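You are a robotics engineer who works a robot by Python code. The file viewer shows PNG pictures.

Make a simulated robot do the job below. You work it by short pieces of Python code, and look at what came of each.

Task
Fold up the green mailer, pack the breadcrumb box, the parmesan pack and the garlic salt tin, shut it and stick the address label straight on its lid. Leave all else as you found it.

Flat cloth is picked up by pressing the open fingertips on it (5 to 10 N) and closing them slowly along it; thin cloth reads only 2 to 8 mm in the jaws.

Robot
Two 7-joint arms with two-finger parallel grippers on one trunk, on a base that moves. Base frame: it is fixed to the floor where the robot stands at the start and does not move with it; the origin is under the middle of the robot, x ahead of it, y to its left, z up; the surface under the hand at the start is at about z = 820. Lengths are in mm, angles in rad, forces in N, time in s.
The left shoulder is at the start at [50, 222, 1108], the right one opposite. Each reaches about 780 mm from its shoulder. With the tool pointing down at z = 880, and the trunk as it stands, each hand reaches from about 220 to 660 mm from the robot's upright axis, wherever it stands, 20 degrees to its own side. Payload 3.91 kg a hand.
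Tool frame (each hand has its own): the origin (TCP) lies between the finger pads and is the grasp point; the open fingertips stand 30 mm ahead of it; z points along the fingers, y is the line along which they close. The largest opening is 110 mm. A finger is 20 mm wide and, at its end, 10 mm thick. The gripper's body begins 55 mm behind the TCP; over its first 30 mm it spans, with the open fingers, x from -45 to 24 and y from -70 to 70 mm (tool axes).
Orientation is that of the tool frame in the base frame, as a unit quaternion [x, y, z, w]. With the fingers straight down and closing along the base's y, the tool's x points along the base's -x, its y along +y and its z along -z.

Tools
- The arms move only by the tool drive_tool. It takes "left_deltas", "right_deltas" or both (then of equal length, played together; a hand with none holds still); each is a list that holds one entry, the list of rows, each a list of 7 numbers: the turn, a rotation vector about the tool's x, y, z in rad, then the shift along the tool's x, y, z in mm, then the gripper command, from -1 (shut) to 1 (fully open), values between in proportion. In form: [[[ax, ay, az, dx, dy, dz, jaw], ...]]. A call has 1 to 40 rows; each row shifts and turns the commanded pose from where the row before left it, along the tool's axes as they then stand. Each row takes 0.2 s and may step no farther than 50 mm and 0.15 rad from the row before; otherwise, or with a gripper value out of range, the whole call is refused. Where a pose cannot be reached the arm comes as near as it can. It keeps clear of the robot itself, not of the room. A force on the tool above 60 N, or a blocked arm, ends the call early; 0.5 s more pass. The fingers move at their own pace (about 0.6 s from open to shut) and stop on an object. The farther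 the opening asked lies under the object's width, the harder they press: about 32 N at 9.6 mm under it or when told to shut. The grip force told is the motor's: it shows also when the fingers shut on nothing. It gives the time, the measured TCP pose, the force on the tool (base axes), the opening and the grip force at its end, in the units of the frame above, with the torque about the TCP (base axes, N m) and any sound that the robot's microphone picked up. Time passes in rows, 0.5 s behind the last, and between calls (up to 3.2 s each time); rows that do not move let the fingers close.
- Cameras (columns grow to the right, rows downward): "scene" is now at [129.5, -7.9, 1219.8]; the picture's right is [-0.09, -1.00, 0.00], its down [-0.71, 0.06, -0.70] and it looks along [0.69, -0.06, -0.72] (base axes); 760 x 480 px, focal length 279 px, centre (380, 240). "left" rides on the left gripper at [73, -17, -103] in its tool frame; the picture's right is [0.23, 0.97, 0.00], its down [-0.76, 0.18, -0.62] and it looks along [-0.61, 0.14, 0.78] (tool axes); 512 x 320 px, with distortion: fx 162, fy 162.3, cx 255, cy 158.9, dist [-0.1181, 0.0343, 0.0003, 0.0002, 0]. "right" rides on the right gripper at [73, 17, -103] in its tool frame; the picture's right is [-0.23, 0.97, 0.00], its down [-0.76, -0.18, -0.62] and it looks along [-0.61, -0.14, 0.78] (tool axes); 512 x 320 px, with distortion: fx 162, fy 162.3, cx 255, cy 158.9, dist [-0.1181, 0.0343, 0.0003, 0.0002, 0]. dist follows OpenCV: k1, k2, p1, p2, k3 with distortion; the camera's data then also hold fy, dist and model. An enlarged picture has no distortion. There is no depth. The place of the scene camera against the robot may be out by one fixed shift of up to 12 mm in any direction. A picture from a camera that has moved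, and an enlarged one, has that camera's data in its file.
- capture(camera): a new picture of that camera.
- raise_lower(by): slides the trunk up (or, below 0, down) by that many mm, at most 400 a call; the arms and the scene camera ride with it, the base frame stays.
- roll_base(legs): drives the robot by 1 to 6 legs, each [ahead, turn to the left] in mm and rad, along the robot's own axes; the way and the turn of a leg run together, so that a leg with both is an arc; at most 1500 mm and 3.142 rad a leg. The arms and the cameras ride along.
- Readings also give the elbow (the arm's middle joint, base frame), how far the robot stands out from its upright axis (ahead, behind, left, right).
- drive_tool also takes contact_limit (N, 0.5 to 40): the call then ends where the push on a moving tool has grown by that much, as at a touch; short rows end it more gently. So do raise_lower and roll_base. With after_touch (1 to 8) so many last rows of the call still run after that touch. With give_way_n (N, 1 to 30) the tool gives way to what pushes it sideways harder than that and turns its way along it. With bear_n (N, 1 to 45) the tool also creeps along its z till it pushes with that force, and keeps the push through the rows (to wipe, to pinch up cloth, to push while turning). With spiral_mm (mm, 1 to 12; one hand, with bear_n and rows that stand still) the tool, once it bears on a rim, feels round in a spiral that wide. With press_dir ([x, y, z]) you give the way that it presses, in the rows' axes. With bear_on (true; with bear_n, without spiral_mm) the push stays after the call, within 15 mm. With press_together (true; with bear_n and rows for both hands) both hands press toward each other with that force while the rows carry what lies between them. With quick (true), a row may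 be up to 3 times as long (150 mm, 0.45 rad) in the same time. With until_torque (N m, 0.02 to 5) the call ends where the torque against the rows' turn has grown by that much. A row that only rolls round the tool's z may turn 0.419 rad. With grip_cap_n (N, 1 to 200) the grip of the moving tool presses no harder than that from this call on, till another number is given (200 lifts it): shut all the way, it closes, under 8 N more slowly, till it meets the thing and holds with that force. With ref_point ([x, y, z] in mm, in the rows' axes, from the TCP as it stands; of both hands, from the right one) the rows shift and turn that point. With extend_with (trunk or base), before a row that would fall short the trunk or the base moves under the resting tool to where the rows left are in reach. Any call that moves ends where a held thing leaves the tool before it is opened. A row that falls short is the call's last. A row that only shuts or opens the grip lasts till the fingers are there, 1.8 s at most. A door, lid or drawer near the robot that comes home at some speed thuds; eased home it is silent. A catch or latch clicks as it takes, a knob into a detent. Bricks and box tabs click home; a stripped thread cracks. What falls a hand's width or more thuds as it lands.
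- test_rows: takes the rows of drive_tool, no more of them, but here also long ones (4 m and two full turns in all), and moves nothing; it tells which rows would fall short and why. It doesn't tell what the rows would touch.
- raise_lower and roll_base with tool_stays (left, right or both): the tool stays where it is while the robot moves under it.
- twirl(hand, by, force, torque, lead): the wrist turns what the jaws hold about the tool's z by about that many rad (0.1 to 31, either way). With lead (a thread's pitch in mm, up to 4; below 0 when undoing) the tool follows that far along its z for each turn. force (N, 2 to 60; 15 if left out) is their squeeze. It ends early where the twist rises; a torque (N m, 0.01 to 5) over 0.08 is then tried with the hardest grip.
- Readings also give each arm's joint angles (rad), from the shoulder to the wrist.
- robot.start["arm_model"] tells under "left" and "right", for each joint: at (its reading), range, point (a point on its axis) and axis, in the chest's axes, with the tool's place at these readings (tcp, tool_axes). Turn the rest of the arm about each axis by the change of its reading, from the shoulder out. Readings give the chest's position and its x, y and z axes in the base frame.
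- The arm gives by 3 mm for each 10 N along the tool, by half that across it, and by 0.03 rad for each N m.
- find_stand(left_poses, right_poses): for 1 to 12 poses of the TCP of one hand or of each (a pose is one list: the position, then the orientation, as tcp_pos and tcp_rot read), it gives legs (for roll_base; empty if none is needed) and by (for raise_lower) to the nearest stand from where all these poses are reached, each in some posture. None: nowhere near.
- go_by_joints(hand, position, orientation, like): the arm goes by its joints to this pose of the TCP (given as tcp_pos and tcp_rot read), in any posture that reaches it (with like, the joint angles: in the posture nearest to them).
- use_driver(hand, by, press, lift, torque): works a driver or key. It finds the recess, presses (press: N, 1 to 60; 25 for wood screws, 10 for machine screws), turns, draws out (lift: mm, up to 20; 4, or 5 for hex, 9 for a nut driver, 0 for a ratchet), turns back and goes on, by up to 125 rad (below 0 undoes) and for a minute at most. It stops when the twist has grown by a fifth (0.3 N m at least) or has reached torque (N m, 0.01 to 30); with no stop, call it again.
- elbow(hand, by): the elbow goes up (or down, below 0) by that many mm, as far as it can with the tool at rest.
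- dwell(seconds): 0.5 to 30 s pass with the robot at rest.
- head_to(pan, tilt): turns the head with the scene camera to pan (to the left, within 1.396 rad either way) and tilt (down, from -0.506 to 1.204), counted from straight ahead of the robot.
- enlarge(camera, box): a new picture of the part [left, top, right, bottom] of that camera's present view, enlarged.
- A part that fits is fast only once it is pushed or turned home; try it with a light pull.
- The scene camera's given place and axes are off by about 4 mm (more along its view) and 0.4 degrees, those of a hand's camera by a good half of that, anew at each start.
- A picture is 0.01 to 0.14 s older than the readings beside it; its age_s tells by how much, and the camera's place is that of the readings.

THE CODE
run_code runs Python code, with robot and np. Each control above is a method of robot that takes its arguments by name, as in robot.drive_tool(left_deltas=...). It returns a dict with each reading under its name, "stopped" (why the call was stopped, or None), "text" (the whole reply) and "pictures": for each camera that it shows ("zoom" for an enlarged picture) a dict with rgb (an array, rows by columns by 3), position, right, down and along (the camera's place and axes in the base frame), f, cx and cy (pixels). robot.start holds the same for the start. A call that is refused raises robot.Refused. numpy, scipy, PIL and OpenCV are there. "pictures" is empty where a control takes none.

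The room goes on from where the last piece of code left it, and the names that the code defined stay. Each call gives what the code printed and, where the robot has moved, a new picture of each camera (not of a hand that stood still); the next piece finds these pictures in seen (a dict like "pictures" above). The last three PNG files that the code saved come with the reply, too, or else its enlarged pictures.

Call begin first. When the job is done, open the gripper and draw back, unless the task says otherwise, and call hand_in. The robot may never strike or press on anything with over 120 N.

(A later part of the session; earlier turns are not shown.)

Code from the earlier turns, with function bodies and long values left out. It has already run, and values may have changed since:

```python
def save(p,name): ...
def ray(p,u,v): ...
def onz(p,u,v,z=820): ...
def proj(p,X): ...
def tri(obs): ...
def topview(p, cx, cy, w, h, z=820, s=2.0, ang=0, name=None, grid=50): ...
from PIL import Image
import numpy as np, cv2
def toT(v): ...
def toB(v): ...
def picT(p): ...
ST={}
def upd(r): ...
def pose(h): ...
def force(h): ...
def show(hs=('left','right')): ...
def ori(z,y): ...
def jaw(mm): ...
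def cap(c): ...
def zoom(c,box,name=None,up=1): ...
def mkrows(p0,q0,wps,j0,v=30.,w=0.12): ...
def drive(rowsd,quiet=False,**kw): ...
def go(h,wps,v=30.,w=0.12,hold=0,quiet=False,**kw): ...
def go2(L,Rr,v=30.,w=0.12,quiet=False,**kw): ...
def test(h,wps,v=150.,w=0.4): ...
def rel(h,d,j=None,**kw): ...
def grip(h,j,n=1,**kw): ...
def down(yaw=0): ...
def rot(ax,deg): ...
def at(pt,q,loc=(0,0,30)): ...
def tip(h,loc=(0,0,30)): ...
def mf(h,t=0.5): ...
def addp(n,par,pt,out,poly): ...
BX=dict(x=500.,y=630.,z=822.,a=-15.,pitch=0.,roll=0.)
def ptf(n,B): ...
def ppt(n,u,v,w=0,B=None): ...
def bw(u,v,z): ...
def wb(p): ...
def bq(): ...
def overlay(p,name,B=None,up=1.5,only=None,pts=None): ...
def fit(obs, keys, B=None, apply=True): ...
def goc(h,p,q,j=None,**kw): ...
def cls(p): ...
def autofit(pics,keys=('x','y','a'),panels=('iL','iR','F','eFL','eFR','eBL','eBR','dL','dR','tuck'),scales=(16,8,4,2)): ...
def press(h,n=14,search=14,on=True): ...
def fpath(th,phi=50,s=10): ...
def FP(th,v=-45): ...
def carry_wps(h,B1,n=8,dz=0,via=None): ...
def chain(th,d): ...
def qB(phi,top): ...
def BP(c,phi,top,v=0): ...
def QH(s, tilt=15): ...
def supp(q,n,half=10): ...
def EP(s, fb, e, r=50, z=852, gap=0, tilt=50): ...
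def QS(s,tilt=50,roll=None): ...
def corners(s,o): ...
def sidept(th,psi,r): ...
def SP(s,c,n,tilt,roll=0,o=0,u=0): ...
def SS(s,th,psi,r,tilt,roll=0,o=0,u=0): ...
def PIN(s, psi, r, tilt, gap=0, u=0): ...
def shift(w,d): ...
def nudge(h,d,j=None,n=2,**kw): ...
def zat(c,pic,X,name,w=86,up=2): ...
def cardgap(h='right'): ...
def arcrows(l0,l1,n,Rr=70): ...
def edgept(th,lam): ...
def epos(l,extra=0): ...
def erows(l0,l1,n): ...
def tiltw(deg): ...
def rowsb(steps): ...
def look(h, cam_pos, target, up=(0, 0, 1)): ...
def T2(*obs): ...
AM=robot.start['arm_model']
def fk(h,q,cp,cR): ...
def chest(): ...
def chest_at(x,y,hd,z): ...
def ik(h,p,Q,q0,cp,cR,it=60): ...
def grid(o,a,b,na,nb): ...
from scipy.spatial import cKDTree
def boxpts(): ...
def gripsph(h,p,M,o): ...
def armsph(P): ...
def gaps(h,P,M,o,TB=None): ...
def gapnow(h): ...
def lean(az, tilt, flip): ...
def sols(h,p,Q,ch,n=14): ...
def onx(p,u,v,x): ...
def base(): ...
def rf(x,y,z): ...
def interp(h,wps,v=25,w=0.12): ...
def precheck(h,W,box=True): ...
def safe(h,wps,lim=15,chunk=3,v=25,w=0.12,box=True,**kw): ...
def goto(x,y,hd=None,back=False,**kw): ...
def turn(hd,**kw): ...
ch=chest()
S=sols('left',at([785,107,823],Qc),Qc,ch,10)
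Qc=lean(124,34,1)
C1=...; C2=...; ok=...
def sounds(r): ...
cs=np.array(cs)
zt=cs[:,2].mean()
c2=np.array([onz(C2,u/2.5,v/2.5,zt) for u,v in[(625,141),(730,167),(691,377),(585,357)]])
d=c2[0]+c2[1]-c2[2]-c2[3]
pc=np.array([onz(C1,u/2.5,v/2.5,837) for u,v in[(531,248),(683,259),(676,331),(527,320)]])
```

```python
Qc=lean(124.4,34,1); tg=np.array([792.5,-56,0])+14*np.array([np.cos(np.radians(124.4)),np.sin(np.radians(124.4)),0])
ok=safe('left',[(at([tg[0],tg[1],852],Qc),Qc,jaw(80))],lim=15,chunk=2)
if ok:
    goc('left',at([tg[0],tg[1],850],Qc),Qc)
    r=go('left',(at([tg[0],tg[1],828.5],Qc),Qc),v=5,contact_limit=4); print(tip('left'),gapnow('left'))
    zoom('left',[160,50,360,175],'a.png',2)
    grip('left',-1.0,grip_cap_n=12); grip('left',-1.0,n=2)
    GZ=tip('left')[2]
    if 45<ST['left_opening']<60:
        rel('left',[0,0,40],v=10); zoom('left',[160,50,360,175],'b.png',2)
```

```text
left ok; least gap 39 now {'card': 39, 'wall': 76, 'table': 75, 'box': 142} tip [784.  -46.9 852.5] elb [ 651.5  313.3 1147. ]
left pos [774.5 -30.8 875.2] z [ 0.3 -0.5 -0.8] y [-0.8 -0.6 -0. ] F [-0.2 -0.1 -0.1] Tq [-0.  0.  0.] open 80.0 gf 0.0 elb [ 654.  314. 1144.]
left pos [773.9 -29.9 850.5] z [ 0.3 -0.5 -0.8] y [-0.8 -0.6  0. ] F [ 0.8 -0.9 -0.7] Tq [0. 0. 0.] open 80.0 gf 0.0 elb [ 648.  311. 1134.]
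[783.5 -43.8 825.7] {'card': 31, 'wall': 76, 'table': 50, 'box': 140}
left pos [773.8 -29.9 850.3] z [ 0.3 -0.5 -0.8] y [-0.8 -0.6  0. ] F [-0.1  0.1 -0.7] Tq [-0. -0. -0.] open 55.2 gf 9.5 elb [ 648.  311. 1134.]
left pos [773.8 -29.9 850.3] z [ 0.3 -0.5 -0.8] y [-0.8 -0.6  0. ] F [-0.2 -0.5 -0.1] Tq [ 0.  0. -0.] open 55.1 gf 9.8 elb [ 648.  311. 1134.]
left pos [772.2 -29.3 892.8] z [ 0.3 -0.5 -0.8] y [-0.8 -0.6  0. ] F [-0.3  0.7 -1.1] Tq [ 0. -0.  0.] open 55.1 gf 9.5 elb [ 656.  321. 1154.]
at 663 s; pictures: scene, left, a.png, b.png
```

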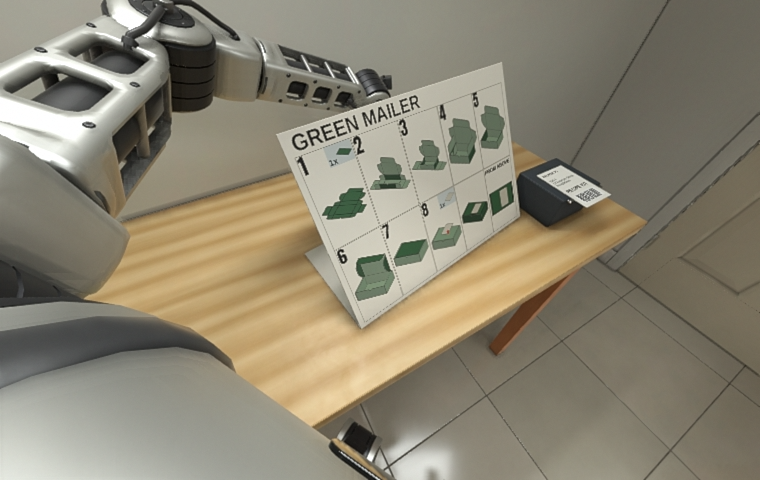

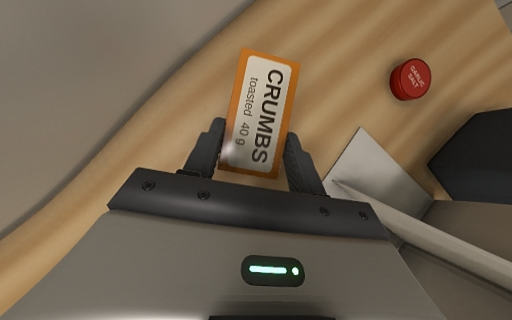

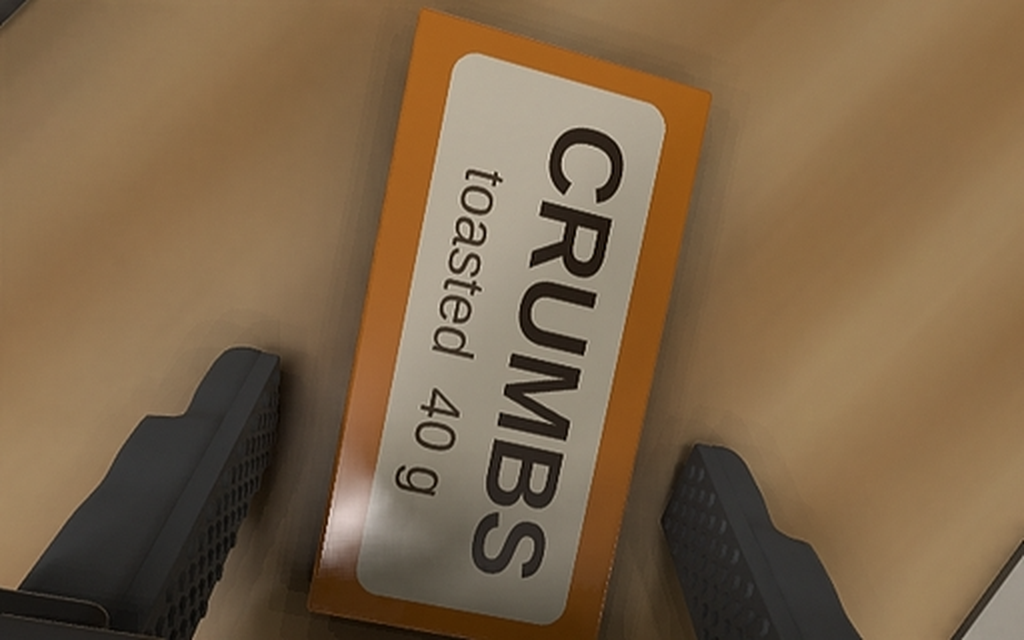

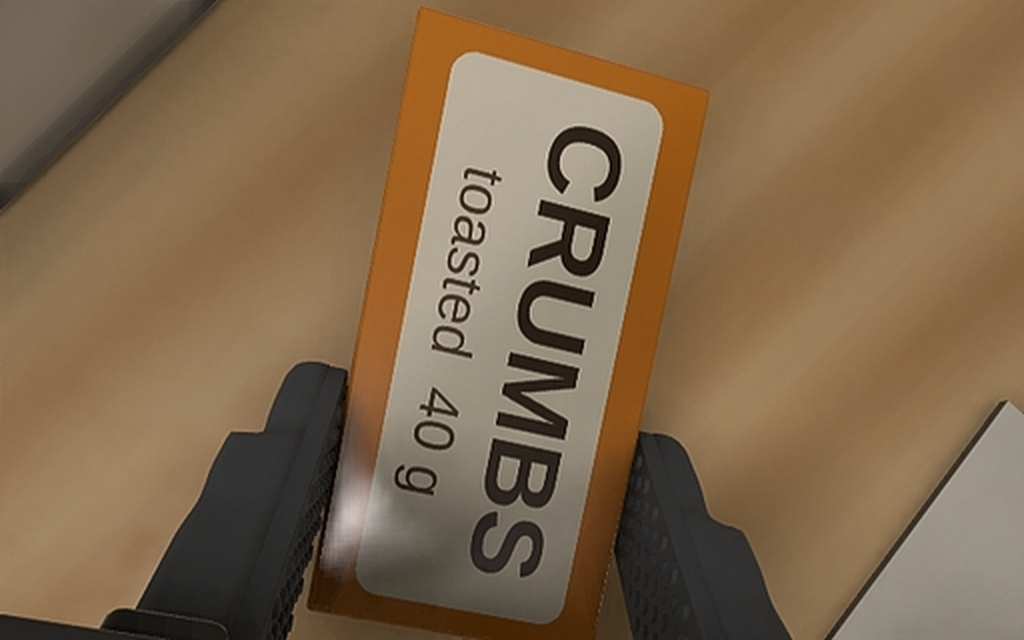

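```python
Qc=pose('left')[1]
ok=safe('left',[([765,30,950],Qc),([750,180,1000],Qc),([700,290,1120],Qc),([640,270,1235],Qc),(rf(400,230,1235),Qc)],lim=18,chunk=3)
if ok:
    print(ST['left_opening']); turn(8); upd(robot.head_to(pan=0.55,tilt=0.95)); print(gapnow('left'),gapnow('right')); show()
    Z=cap('scene'); overlay(Z,'a.png')
```

```text
ABORT 12 {'card': 59, 'wall': 138, 'table': 247, 'box': 9} None
left pos [ 722.3  240.3 1065.8] z [ 0.3 -0.5 -0.8] y [-0.8 -0.6 -0. ] F [-0.2  0.4 -1.3] Tq [0. 0. 0.] open 55.1 gf 10.0 elb [ 627.  599. 1133.]
at 670 s; pictures: scene, left
```

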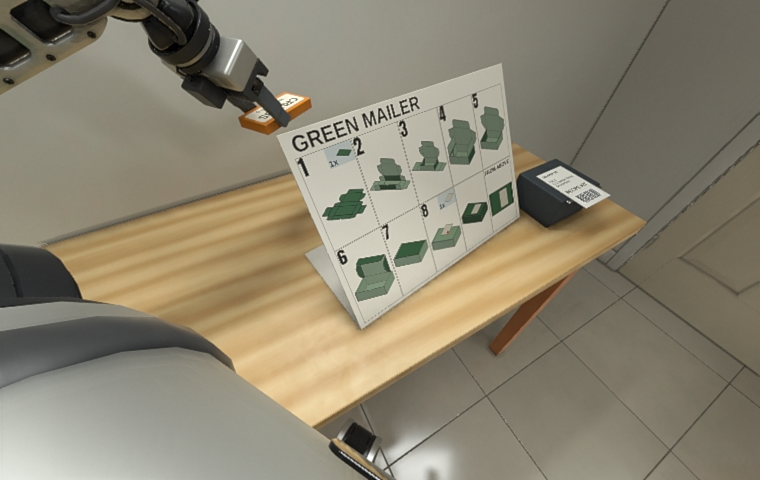

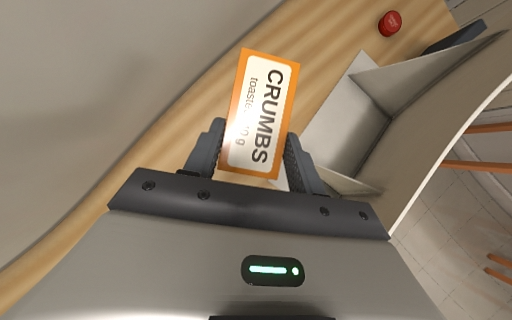

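```python
r=upd(robot.elbow(hand='left',by=140)); sounds(r); print(gapnow('left'),toT(ST['left_elbow']))
ok=safe('left',[([725,200,1150],Qc),([700,150,1235],Qc),(rf(440,240,1235),Qc)],lim=18,chunk=2)
```

```text
{'card': 60, 'wall': 138, 'table': 250, 'box': 88} [ 592.   603.4 1266.3]
left ok; least gap 83 now {'card': 119, 'wall': 261, 'table': 251, 'box': 151} tip [ 610.1  102.9 1210.8] elb [ 575.7  489.7 1369.2]
at 680 s; pictures: scene, left
```

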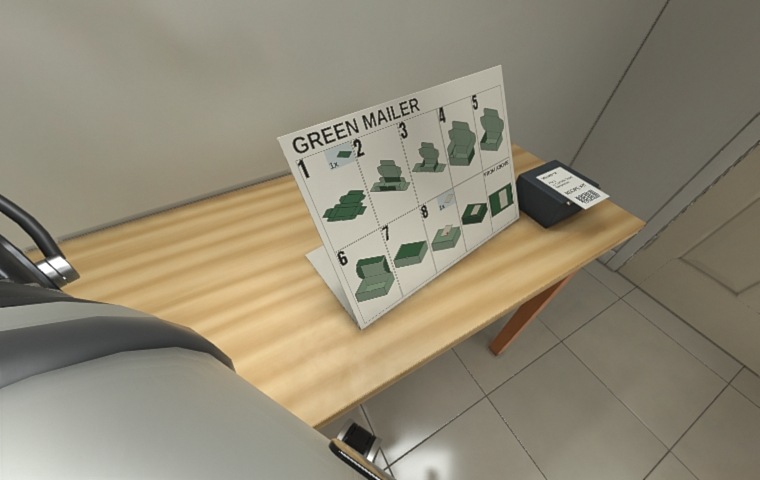

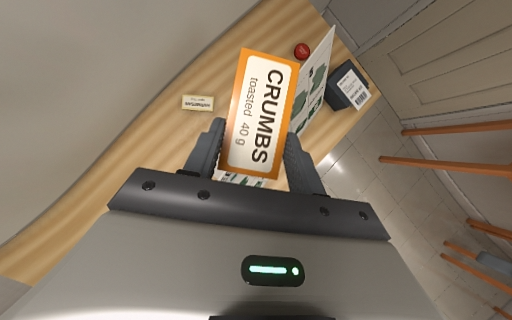

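```python
turn(5); upd(robot.head_to(pan=0.6,tilt=0.95)); print(gapnow('left'),gapnow('right'),ST.get('stops so far')); show()
Qp=lean(90.3,34,1)
ok=safe('left',[([470,620,1200],lean(140,34,1)),([430,660,1100],lean(100,34,1)),(at(bw(-20,-20,935),Qp),Qp)],lim=12,chunk=3)
La=cap('left'); overlay(La,'a.png',up=2.5)
```

```text
-> [164.5 356.5   4.2] None
{'card': 361, 'wall': 294, 'table': 434, 'box': 123} {'card': 97, 'wall': 342, 'table': 339, 'box': 366} 1
left pos [ 582.   629.8 1235.2] z [ 0.6  0.1 -0.8] y [ 0.1 -1.  -0. ] F [-0.   0.5 -0.4] Tq [-0. -0.  0.] open 55.1 gf 9.8 elb [ 238.  779. 1367.]
right pos [ 514.2  154.4 1200.1] z [-0.  0. -1.] y [0.3 1.  0. ] F [-0.1  0.4  0.2] Tq [-0. -0. -0.] open 70.0 gf 0.0 elb [ 376.  -80. 1286.]
left ok; least gap 26 now {'card': 428, 'wall': 402, 'table': 157, 'box': 26} tip [431.5 674.2 933. ] elb [ 159.5  858.3 1041.2]
at 691 s; pictures: scene, right, left, a.png
```

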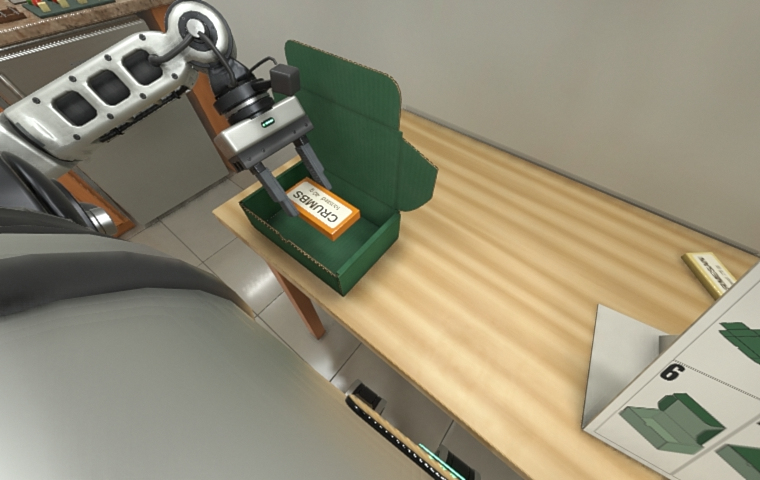

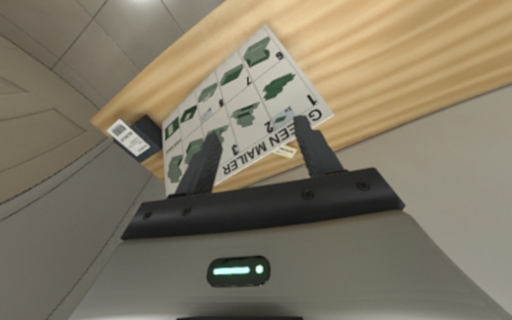

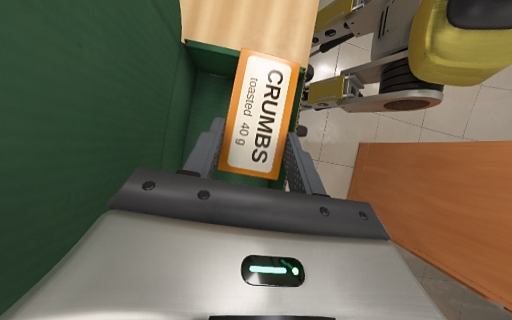

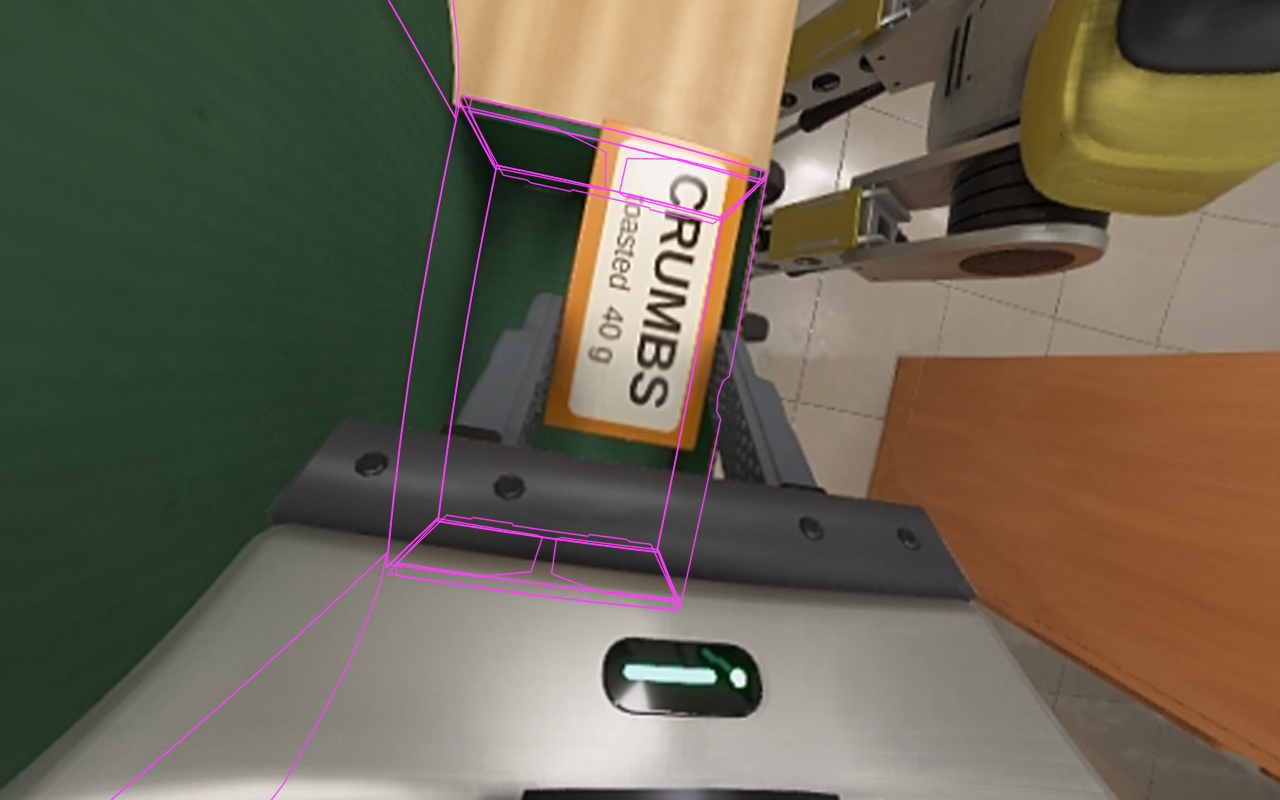

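```python
import inspect
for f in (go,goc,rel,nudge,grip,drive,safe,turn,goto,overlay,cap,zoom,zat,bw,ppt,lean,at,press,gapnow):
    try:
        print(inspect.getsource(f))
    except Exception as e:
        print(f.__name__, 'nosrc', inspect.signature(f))
print(BX)
show()
```

```text
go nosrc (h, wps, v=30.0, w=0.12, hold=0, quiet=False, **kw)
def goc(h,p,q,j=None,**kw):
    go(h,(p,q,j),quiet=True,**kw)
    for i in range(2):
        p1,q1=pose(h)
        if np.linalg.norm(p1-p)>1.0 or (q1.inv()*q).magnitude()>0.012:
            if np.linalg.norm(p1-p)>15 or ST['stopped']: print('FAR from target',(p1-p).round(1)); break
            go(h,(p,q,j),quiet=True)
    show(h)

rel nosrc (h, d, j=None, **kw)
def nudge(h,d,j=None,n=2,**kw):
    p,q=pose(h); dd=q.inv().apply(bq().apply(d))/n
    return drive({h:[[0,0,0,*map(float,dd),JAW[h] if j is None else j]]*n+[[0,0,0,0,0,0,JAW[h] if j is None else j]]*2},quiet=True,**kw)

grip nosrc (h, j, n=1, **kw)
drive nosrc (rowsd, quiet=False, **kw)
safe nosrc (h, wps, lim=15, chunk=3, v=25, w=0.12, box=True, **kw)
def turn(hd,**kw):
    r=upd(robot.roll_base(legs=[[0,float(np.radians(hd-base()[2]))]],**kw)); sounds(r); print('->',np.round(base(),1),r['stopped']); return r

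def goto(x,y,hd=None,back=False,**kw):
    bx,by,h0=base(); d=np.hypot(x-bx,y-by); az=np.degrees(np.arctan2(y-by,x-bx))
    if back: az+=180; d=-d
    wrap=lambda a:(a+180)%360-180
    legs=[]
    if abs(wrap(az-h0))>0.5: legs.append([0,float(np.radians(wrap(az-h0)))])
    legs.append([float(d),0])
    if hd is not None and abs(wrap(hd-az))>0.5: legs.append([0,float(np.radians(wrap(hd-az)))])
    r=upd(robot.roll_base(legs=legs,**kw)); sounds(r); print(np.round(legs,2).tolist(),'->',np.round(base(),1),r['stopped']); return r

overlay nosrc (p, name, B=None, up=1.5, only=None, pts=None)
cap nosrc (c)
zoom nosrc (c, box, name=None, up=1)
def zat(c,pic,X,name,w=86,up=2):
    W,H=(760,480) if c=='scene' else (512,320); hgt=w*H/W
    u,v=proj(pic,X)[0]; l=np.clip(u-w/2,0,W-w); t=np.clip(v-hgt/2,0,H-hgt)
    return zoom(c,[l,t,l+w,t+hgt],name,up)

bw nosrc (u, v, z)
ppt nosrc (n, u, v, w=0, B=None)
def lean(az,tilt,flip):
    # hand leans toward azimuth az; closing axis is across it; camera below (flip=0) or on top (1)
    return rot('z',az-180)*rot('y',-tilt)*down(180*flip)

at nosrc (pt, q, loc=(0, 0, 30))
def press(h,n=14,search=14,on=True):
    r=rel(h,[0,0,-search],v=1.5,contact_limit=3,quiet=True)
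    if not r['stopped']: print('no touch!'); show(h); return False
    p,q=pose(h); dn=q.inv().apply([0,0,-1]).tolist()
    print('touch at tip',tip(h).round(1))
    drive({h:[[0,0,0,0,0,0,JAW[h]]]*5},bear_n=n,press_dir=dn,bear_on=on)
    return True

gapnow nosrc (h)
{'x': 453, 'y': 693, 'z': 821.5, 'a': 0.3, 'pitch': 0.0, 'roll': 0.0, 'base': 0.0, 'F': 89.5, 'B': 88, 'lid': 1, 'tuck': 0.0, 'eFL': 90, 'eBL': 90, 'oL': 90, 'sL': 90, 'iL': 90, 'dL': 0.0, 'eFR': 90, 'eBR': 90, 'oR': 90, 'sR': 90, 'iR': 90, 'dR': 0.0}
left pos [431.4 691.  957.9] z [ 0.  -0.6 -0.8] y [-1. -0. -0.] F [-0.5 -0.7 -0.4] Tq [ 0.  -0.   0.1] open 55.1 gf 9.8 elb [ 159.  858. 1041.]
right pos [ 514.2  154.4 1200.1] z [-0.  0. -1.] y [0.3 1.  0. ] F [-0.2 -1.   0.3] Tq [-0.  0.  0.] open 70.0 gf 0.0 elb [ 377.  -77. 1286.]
at 691 s; pictures: none, as the robot has not moved
```

```python
ps=cap('scene'); pl=cap('left')
overlay(ps,'s.png'); overlay(pl,'l.png',up=2)
```

```text
at 691 s; pictures: s.png, l.png
```

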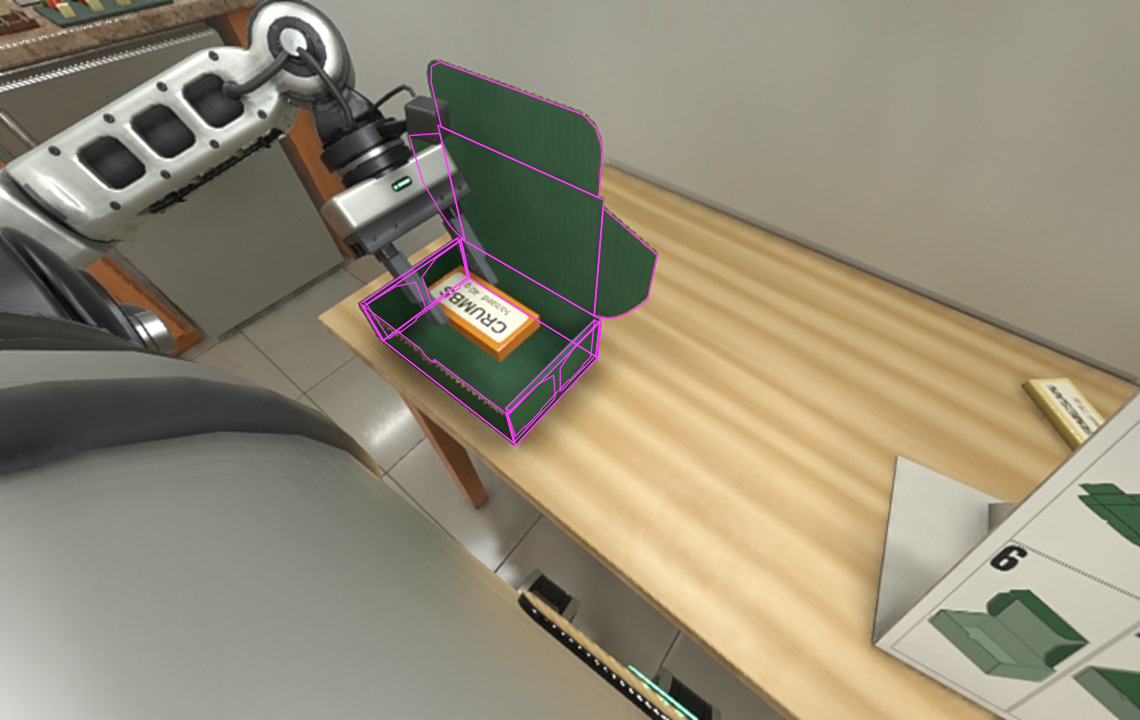

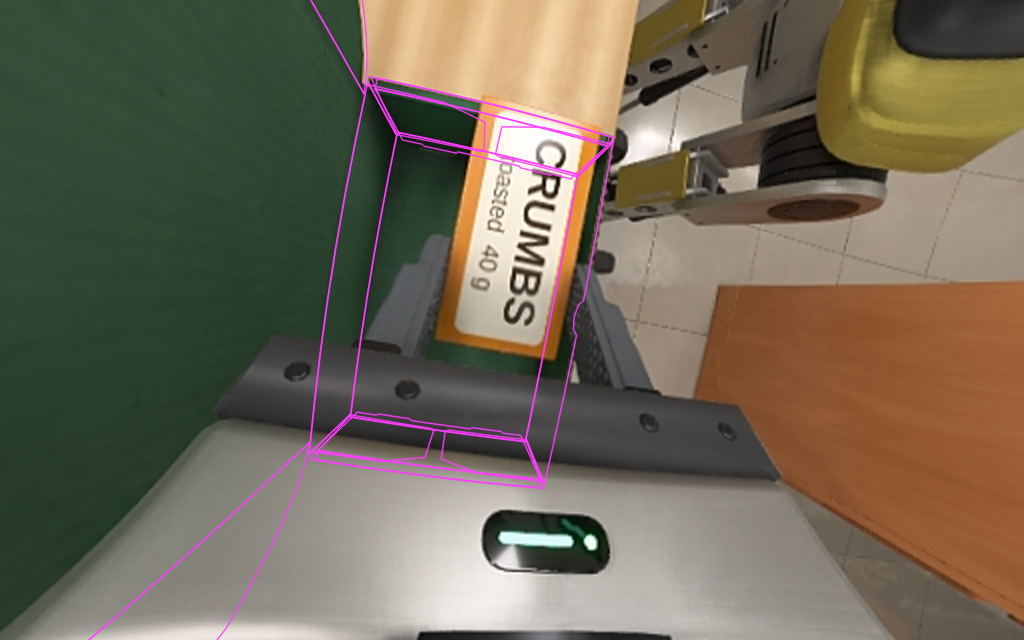

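```python
Qp2=lean(90.3,30,1)
goc('left',at(bw(-21,-18,870),Qp2),Qp2)
print(wb(tip('left')).round(1), gapnow('left'))
r=go('left',(at(bw(-21,-18,829),Qp2),Qp2),v=3,contact_limit=3.5)
print(wb(tip('left')).round(1))
```

```text
left pos [434.6 691.1 895.4] z [ 0.  -0.5 -0.9] y [-1. -0. -0.] F [ 0.4 -0.1 -1.1] Tq [ 0. -0. -0.] open 55.1 gf 9.6 elb [ 154.  859. 1034.]
[-18.4 -16.9 869.5] {'card': 418, 'wall': 401, 'table': 98, 'box': 10}
left pos [429.4 689.6 853.5] z [ 0.  -0.5 -0.9] y [-1. -0.  0.] F [-0.4  0.6  0.9] Tq [-0.1  0.  -0. ] open 55.4 gf 9.3 elb [ 148.  851. 1017.]
[-23.7 -18.4 827.6]
at 697 s; pictures: scene, left
```

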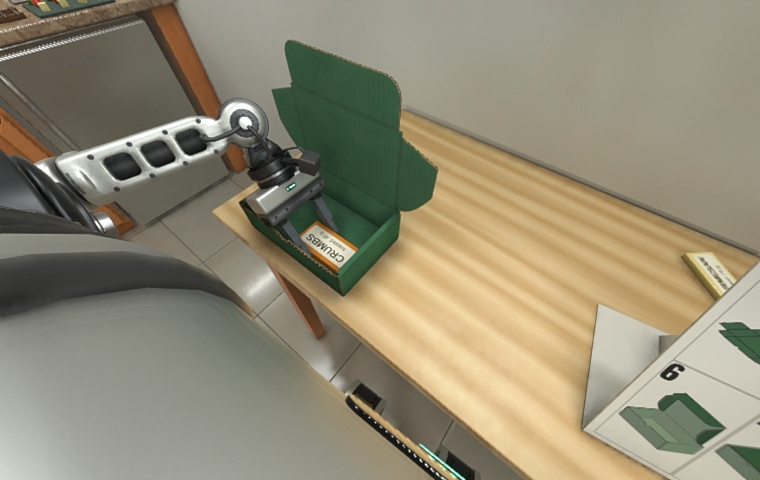

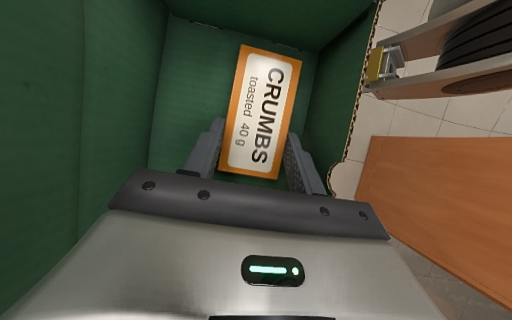

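```python
grip('left',jaw(66),n=2)
p,q=pose('left')
go('left',[(p+[0,0,25],q),(p+np.array([0,25,110]),q)],v=15)
pl=cap('left'); overlay(pl,'l.png',up=2)
```

```text
left pos [430.6 689.8 853.8] z [ 0.  -0.5 -0.9] y [-1. -0. -0.] F [-0.2 -0.4  0.4] Tq [-0.  0.  0.] open 66.1 gf 0.0 elb [ 148.  851. 1020.]
left pos [429.3 713.4 963.2] z [ 0.  -0.5 -0.9] y [-1. -0. -0.] F [-0.   0.1  0. ] Tq [-0. -0. -0.] open 66.1 gf 0.2 elb [ 157.  862. 1049.]
at 700 s; pictures: scene, left, l.png
```

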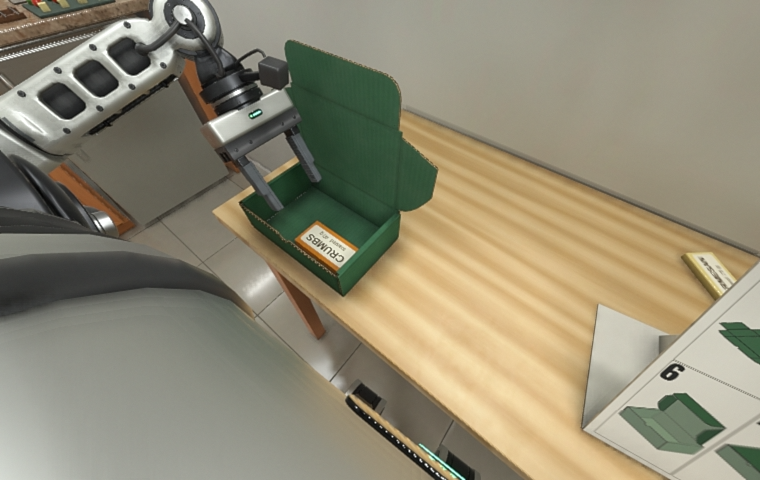

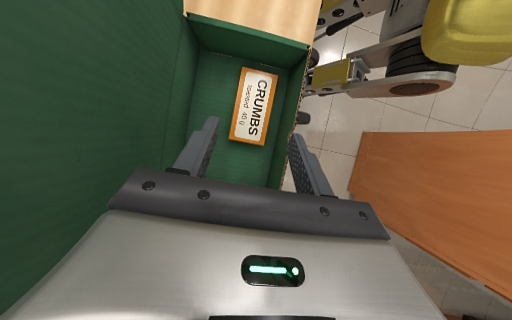

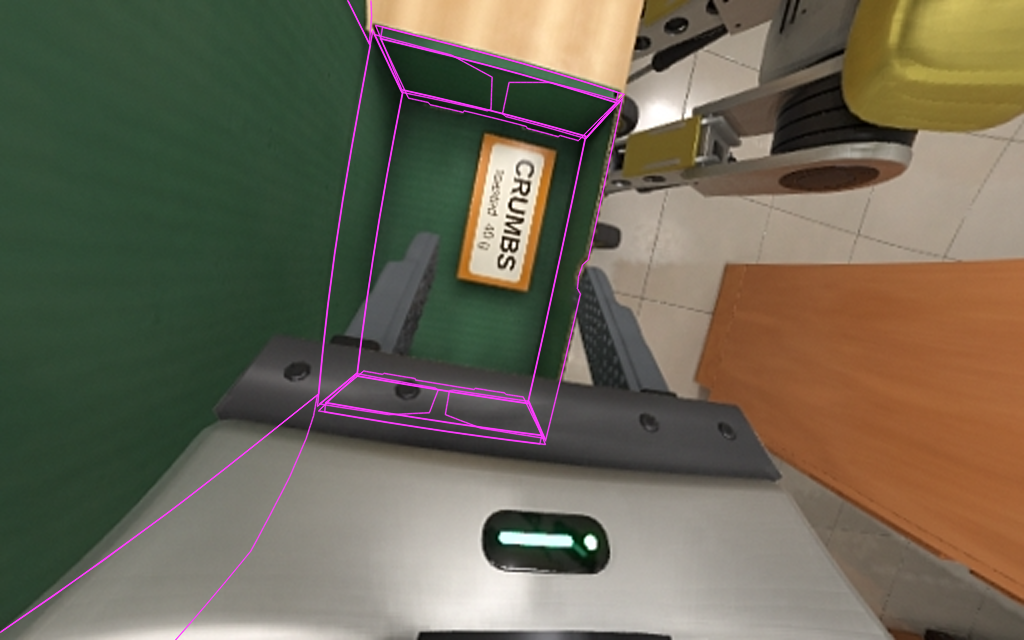

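```python
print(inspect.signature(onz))
for u,v in[(486,134),(556,148),(528,291),(458,279)]:
    print(wb(onz(pl,u/2,v/2,842)).round(1))
print(base(), rf(440,240,1235), ST['left_joint angles'], ST['right_joint angles'], ST['stands out'] if 'stands out' in ST else [k for k in ST])
```

```text
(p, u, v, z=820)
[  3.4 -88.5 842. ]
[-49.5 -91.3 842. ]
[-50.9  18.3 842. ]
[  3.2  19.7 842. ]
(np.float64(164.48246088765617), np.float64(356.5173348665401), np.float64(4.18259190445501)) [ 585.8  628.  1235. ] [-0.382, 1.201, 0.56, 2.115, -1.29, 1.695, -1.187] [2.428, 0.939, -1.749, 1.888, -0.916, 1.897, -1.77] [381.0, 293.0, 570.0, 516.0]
at 700 s; pictures: none, as the robot has not moved
```

```python
q1=lean(103,0,1)
safe('left',[(np.array([410,690,1100.]),lean(95,15,1)),(np.array([420,650,1215.]),q1),(rf(440,240,1235),q1)],lim=12)
show(); print(ST['left_joint angles'], ST['chest position'])
```

```text
left ok; least gap 40 now {'card': 374, 'wall': 251, 'table': 425, 'box': 107} tip [ 585.4  626.8 1205.4] elb [ 330.4  747.7 1358.9]
left pos [ 585.5  626.8 1235.4] z [-0. -0. -1.] y [-1.  -0.2  0. ] F [ 0.2  0.5 -0.6] Tq [ 0. -0.  0.] open 66.1 gf 0.1 elb [ 330.  748. 1359.]
right pos [ 513.8  154.6 1200.2] z [-0.  0. -1.] y [0.3 1.  0. ] F [-0.3  1.6 -0.2] Tq [ 0.  0. -0.] open 70.0 gf 0.0 elb [ 375.  -77. 1290.]
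[-0.559, 2.552, 0.908, 1.36, -0.801, 1.766, -0.857] [249.3, 305.8, 1145.9]
at 707 s; pictures: scene, left
```

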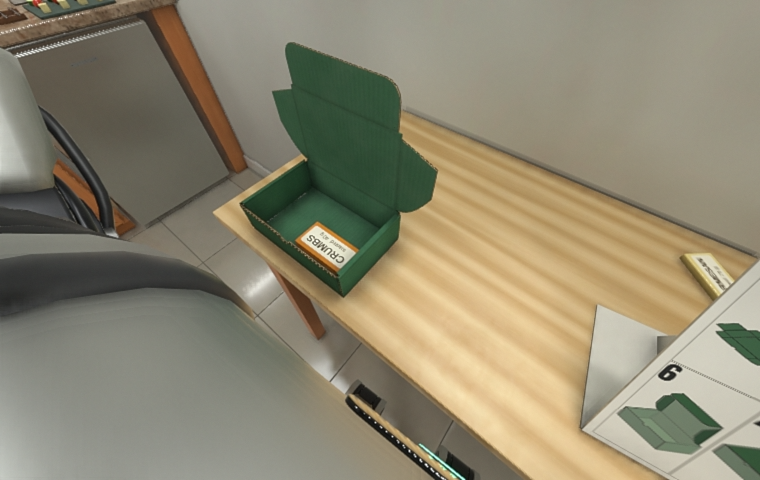

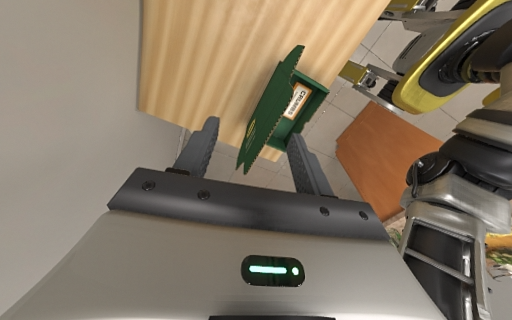

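```python
turn(-56); show(); print(gapnow('left'),gapnow('right'), ST['left_joint angles'])
upd(robot.head_to(pan=0.55,tilt=0.75))
```

```text
-> [165.3 361.1 -55.8] None
left pos [ 608.7  129.6 1236. ] z [-0. -0. -1.] y [-0.7  0.7  0. ] F [-0.  -0.3  0.6] Tq [-0.  0.  0.] open 66.1 gf 0.1 elb [ 585.  407. 1360.]
right pos [ 162.9  -47.4 1199.7] z [ 0.  0. -1.] y [1.  0.2 0. ] F [ 0.1 -0.2  0.2] Tq [0. 0. 0.] open 70.0 gf 0.1 elb [-108.  -42. 1288.]
{'card': 113, 'wall': 240, 'table': 250, 'box': 152} {'card': 394, 'wall': 673, 'table': 999, 'box': 516} [-0.559, 2.552, 0.908, 1.358, -0.803, 1.765, -0.857]
at 711 s; pictures: scene, right, left
```

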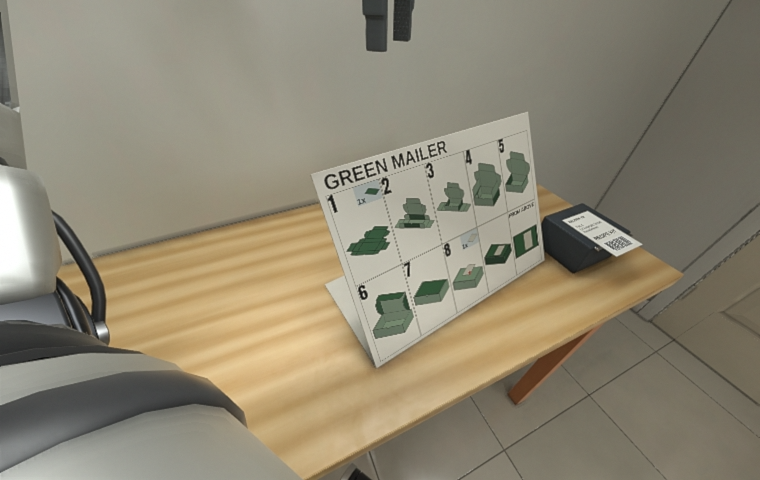

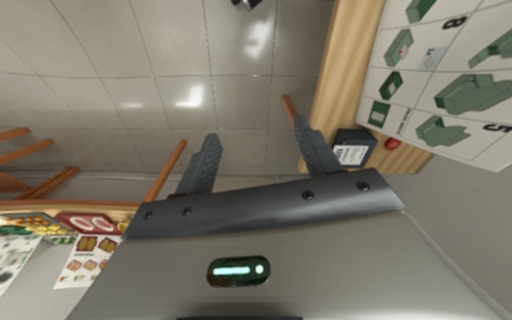

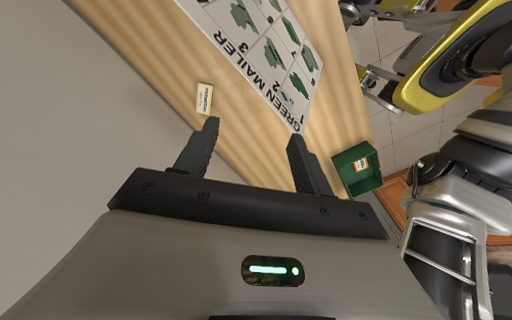

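```python
qv=lean(42,0,1)
ok=safe('left',[(np.array([700,170,1235.]),qv),(np.array([740,175,1130.]),qv),(np.array([765,140,1030.]),qv),(np.array([778,118,955.]),qv)],lim=15)
show('left'); print(ST['left_joint angles'], ST['chest position'])
```

```text
left ok; least gap 72 now {'card': 89, 'wall': 72, 'table': 180, 'box': 146} tip [776.9 118.6 924.5] elb [ 651.1  365.7 1226. ]
left pos [777.  118.5 954.5] z [-0.  0. -1.] y [-0.7  0.7  0. ] F [-0.5  0.1  0.3] Tq [ 0.  0. -0.] open 66.1 gf 0.1 elb [ 651.  366. 1226.]
[-1.161, 2.426, 0.749, 1.127, -1.033, 1.25, -1.243] [249.6, 305.7, 1146.2]
at 719 s; pictures: scene, left
```

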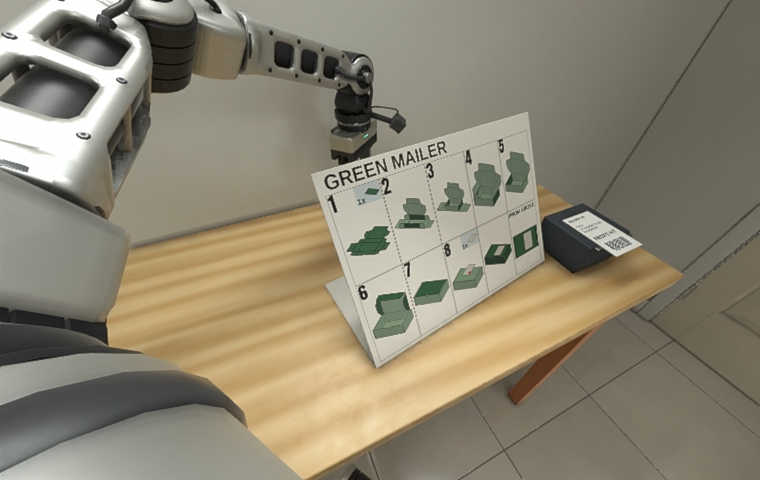

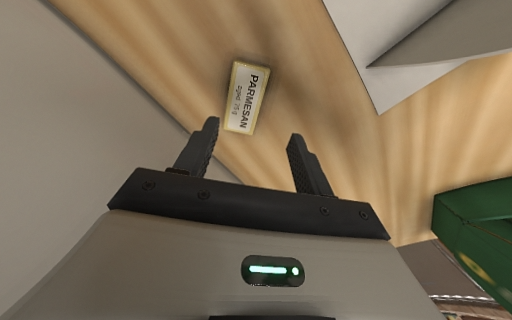

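```python
pl=cap('left')
z1=zoom('left',[180,50,320,138],'z1.png',up=2)
print(z1['rgb'].shape)
```

```text
(320, 512, 3)
at 719 s; pictures: z1.png
```

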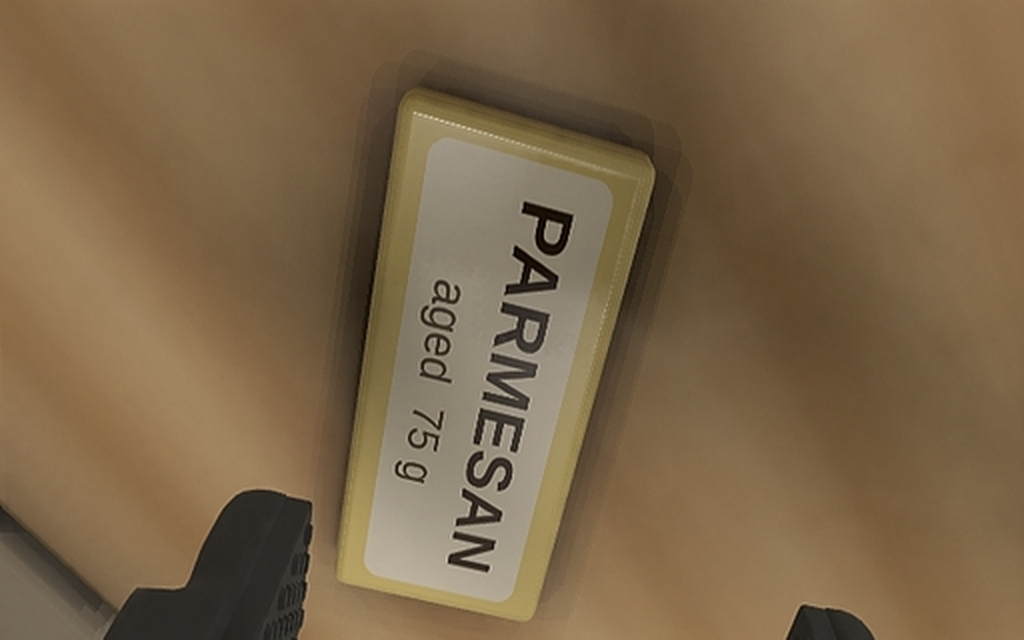

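```python
for z in (832,836):
    C=np.array([onz(z1,u/2,v/2,z) for u,v in[(400,102),(657,172),(530,623),(336,580)]])
    print(C.round(1),C.mean(0).round(1),[round(np.linalg.norm(C[i]-C[(i+1)%4]),1) for i in range(4)],np.degrees(np.arctan2(*(C[3]+C[2]-C[0]-C[1])[1::-1])))
```

```text
[[770.9  61.7 832. ]
 [739.   97.4 832. ]
 [813.7 161.8 832. ]
 [844.2 126.5 832. ]] [792.  111.8 832. ] [np.float64(47.9), np.float64(98.6), np.float64(46.6), np.float64(97.8)] 41.126543489085435
[[770.3  61.6 836. ]
 [739.   96.6 836. ]
 [812.4 159.9 836. ]
 [842.3 125.2 836. ]] [791.  110.8 836. ] [np.float64(47.0), np.float64(96.9), np.float64(45.8), np.float64(96.1)] 41.12654348908544
at 719 s; pictures: none, as the robot has not moved
```

```python
qv=lean(41.1,0,1)
ok=safe('left',[(at([790.5,110.5,880],qv),qv,jaw(68)),(at([790.5,110.5,850],qv),qv)],lim=12)
goc('left',at([790.5,110.5,846],qv),qv)
print(ST['left_joint angles'], ST['chest position'])
```

```text
TEST: left hand would fall short: row 2, 3, 4 (row 2: joint 1, 2 at its end (1 is at the shoulder); short by 13.0 mm and 0.0 rad; another posture of the arm reaches the last pose; with extend_with the robot looks for a place from which the rows are in reach)
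  >> left hand out of reach, approached as far as the arm can: row 2 (row 2: joint 1, 2 at its end (1 is at the shoulder); short by 14.0 mm and 0.0 rad)
FAR from target [-6.6  4.3 41.2]
left pos [783.9 114.8 917.2] z [-0.  0. -1.] y [-0.7  0.8  0. ] F [ 0.9 -0.5  0.8] Tq [-0. -0. -0.] open 66.1 gf 0.0 elb [ 641.  334. 1230.]
[-1.176, 2.552, 0.49, 1.059, -0.778, 1.089, -1.368] [250.6, 304.6, 1147.5]
at 719 s; pictures: scene, left
```

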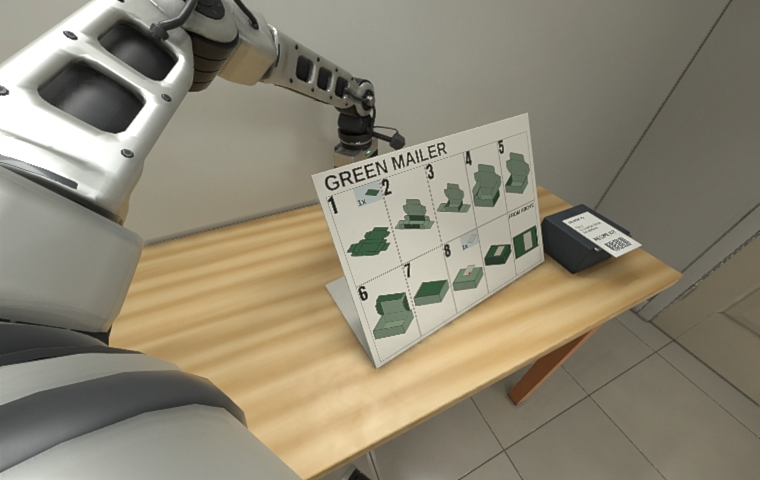

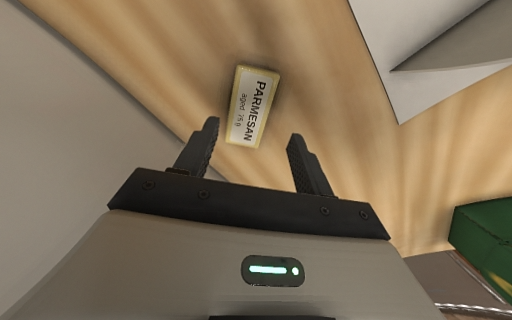

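```python
r=upd(robot.elbow(hand='left',by=-70)); sounds(r); show('left'); print(gapnow('left'),ST['left_joint angles'])
test('left',[(at([790.5,110.5,823],qv),qv)],v=25)
```

```text
>> left hand out of reach, approached as far as the arm can: row 1
left pos [783.7 114.7 917.4] z [-0.  0. -1.] y [-0.7  0.8  0. ] F [ 0.2 -0.1  0.1] Tq [ 0.  0. -0.] open 66.1 gf 0.0 elb [ 644.  333. 1229.]
{'card': 100, 'wall': 64, 'table': 143, 'box': 149} [-1.175, 2.552, 0.49, 1.059, -0.78, 1.089, -1.368]
left 3 rows: left hand would fall short: row 1, 2, 3 (row 1: joint 1, 2 at its end (1 is at the shoulder); short by 19.0 mm and 0.0 rad; another posture of the arm reaches the last pose; with extend_with the robot looks for a place from which the rows are in reach)
at 720 s; pictures: scene
```

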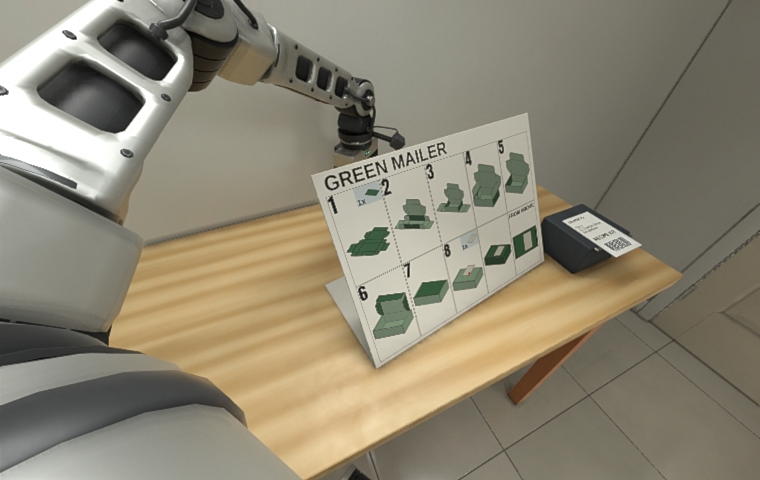

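```python
ok=safe('left',[(np.array([778,120,975.]),qv,jaw(68))],lim=12)
r=upd(robot.elbow(hand='left',by=-110)); sounds(r); show('left'); print(gapnow('left'),ST['left_joint angles'])
test('left',[(at([790.5,110.5,880],qv),qv),(at([790.5,110.5,823],qv),qv)],v=25)
```

```text
left ok; least gap 71 now {'card': 87, 'wall': 71, 'table': 202, 'box': 151} tip [780.6 119.5 945.1] elb [ 635.1  354.7 1258.6]
  >> left hand out of reach, approached as far as the arm can: row 1
left pos [779.7 121.3 976.2] z [ 0. -0. -1.] y [-0.7  0.8 -0. ] F [-0.5 -0.3  0. ] Tq [-0. -0. -0.] open 68.1 gf 0.1 elb [ 652.  372. 1229.]
{'card': 87, 'wall': 71, 'table': 200, 'box': 146} [-1.143, 2.4, 0.813, 1.133, -1.082, 1.312, -1.246]
left 6 rows: left hand would fall short: row 3, 4, 5, 6 (row 3: joint 1, 2 at its end (1 is at the shoulder); short by 17.0 mm and 0.0 rad; another posture of the arm reaches the last pose; with extend_with the robot looks for a place from which the rows are in reach)
at 722 s; pictures: scene, left
```

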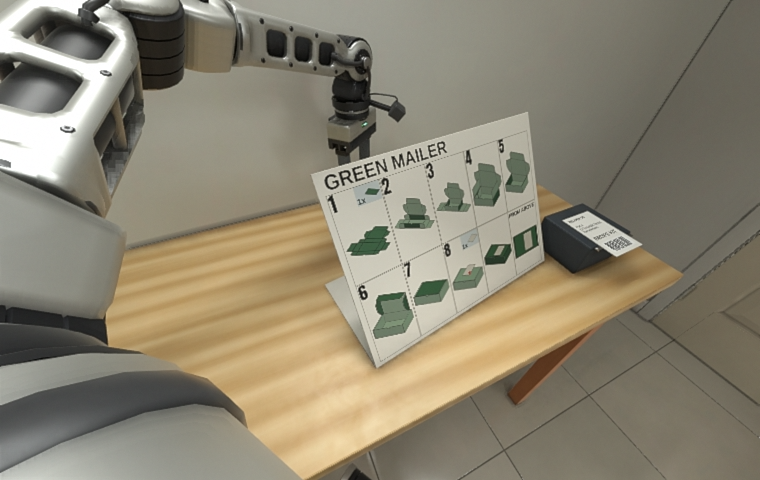

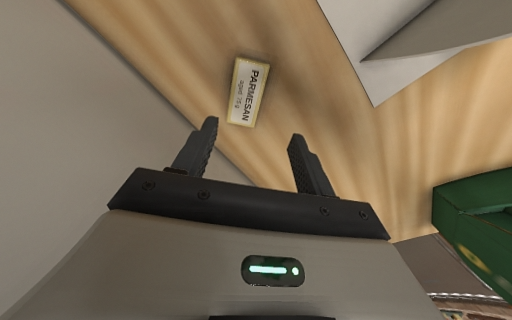

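```python
cp,cR=chest(); TB=cKDTree(boxpts())
print(AM['left']['range'])
for dz in (0,-40,-80,-100):
    P,M,A=fk('left',ST['left_joint angles'],cp+[0,0,dz],cR); print(dz,gaps('left',P,M,68,TB),P[1].round(),P[7].round())
    q=ik('left',at([790.5,110.5,823],qv),qv,ST['left_joint angles'],cp+[0,0,dz],cR)
    if q is not None:
        P,M,A=fk('left',q,cp+[0,0,dz],cR); print('   ik',q.round(2),gaps('left',P,M,68,TB),P[3].round())
print([ (k,ST[k]) for k in ST if 'trunk' in k])
```

```text
[[-1.15192, 2.96706], [-0.40143, 2.56563], [-2.56563, 2.56563], [0.03491, 2.51327], [-2.86234, 2.86234], [-2.00713, 2.00713], [-3.00197, 3.00197]]
0 {'card': 87, 'wall': 71, 'table': 200, 'box': 146} [ 376.  442. 1146.] [779. 120. 975.]
-40 {'card': 93, 'wall': 71, 'table': 160, 'box': 119} [ 376.  442. 1106.] [779. 120. 935.]
-80 {'card': 79, 'wall': 71, 'table': 120, 'box': 96} [ 376.  442. 1066.] [779. 120. 895.]
-100 {'card': 74, 'wall': 71, 'table': 100, 'box': 85} [ 376.  442. 1046.] [779. 120. 875.]
[('trunk travel left (down, up)', [-388.0, 94.0])]
at 722 s; pictures: none, as the robot has not moved
```

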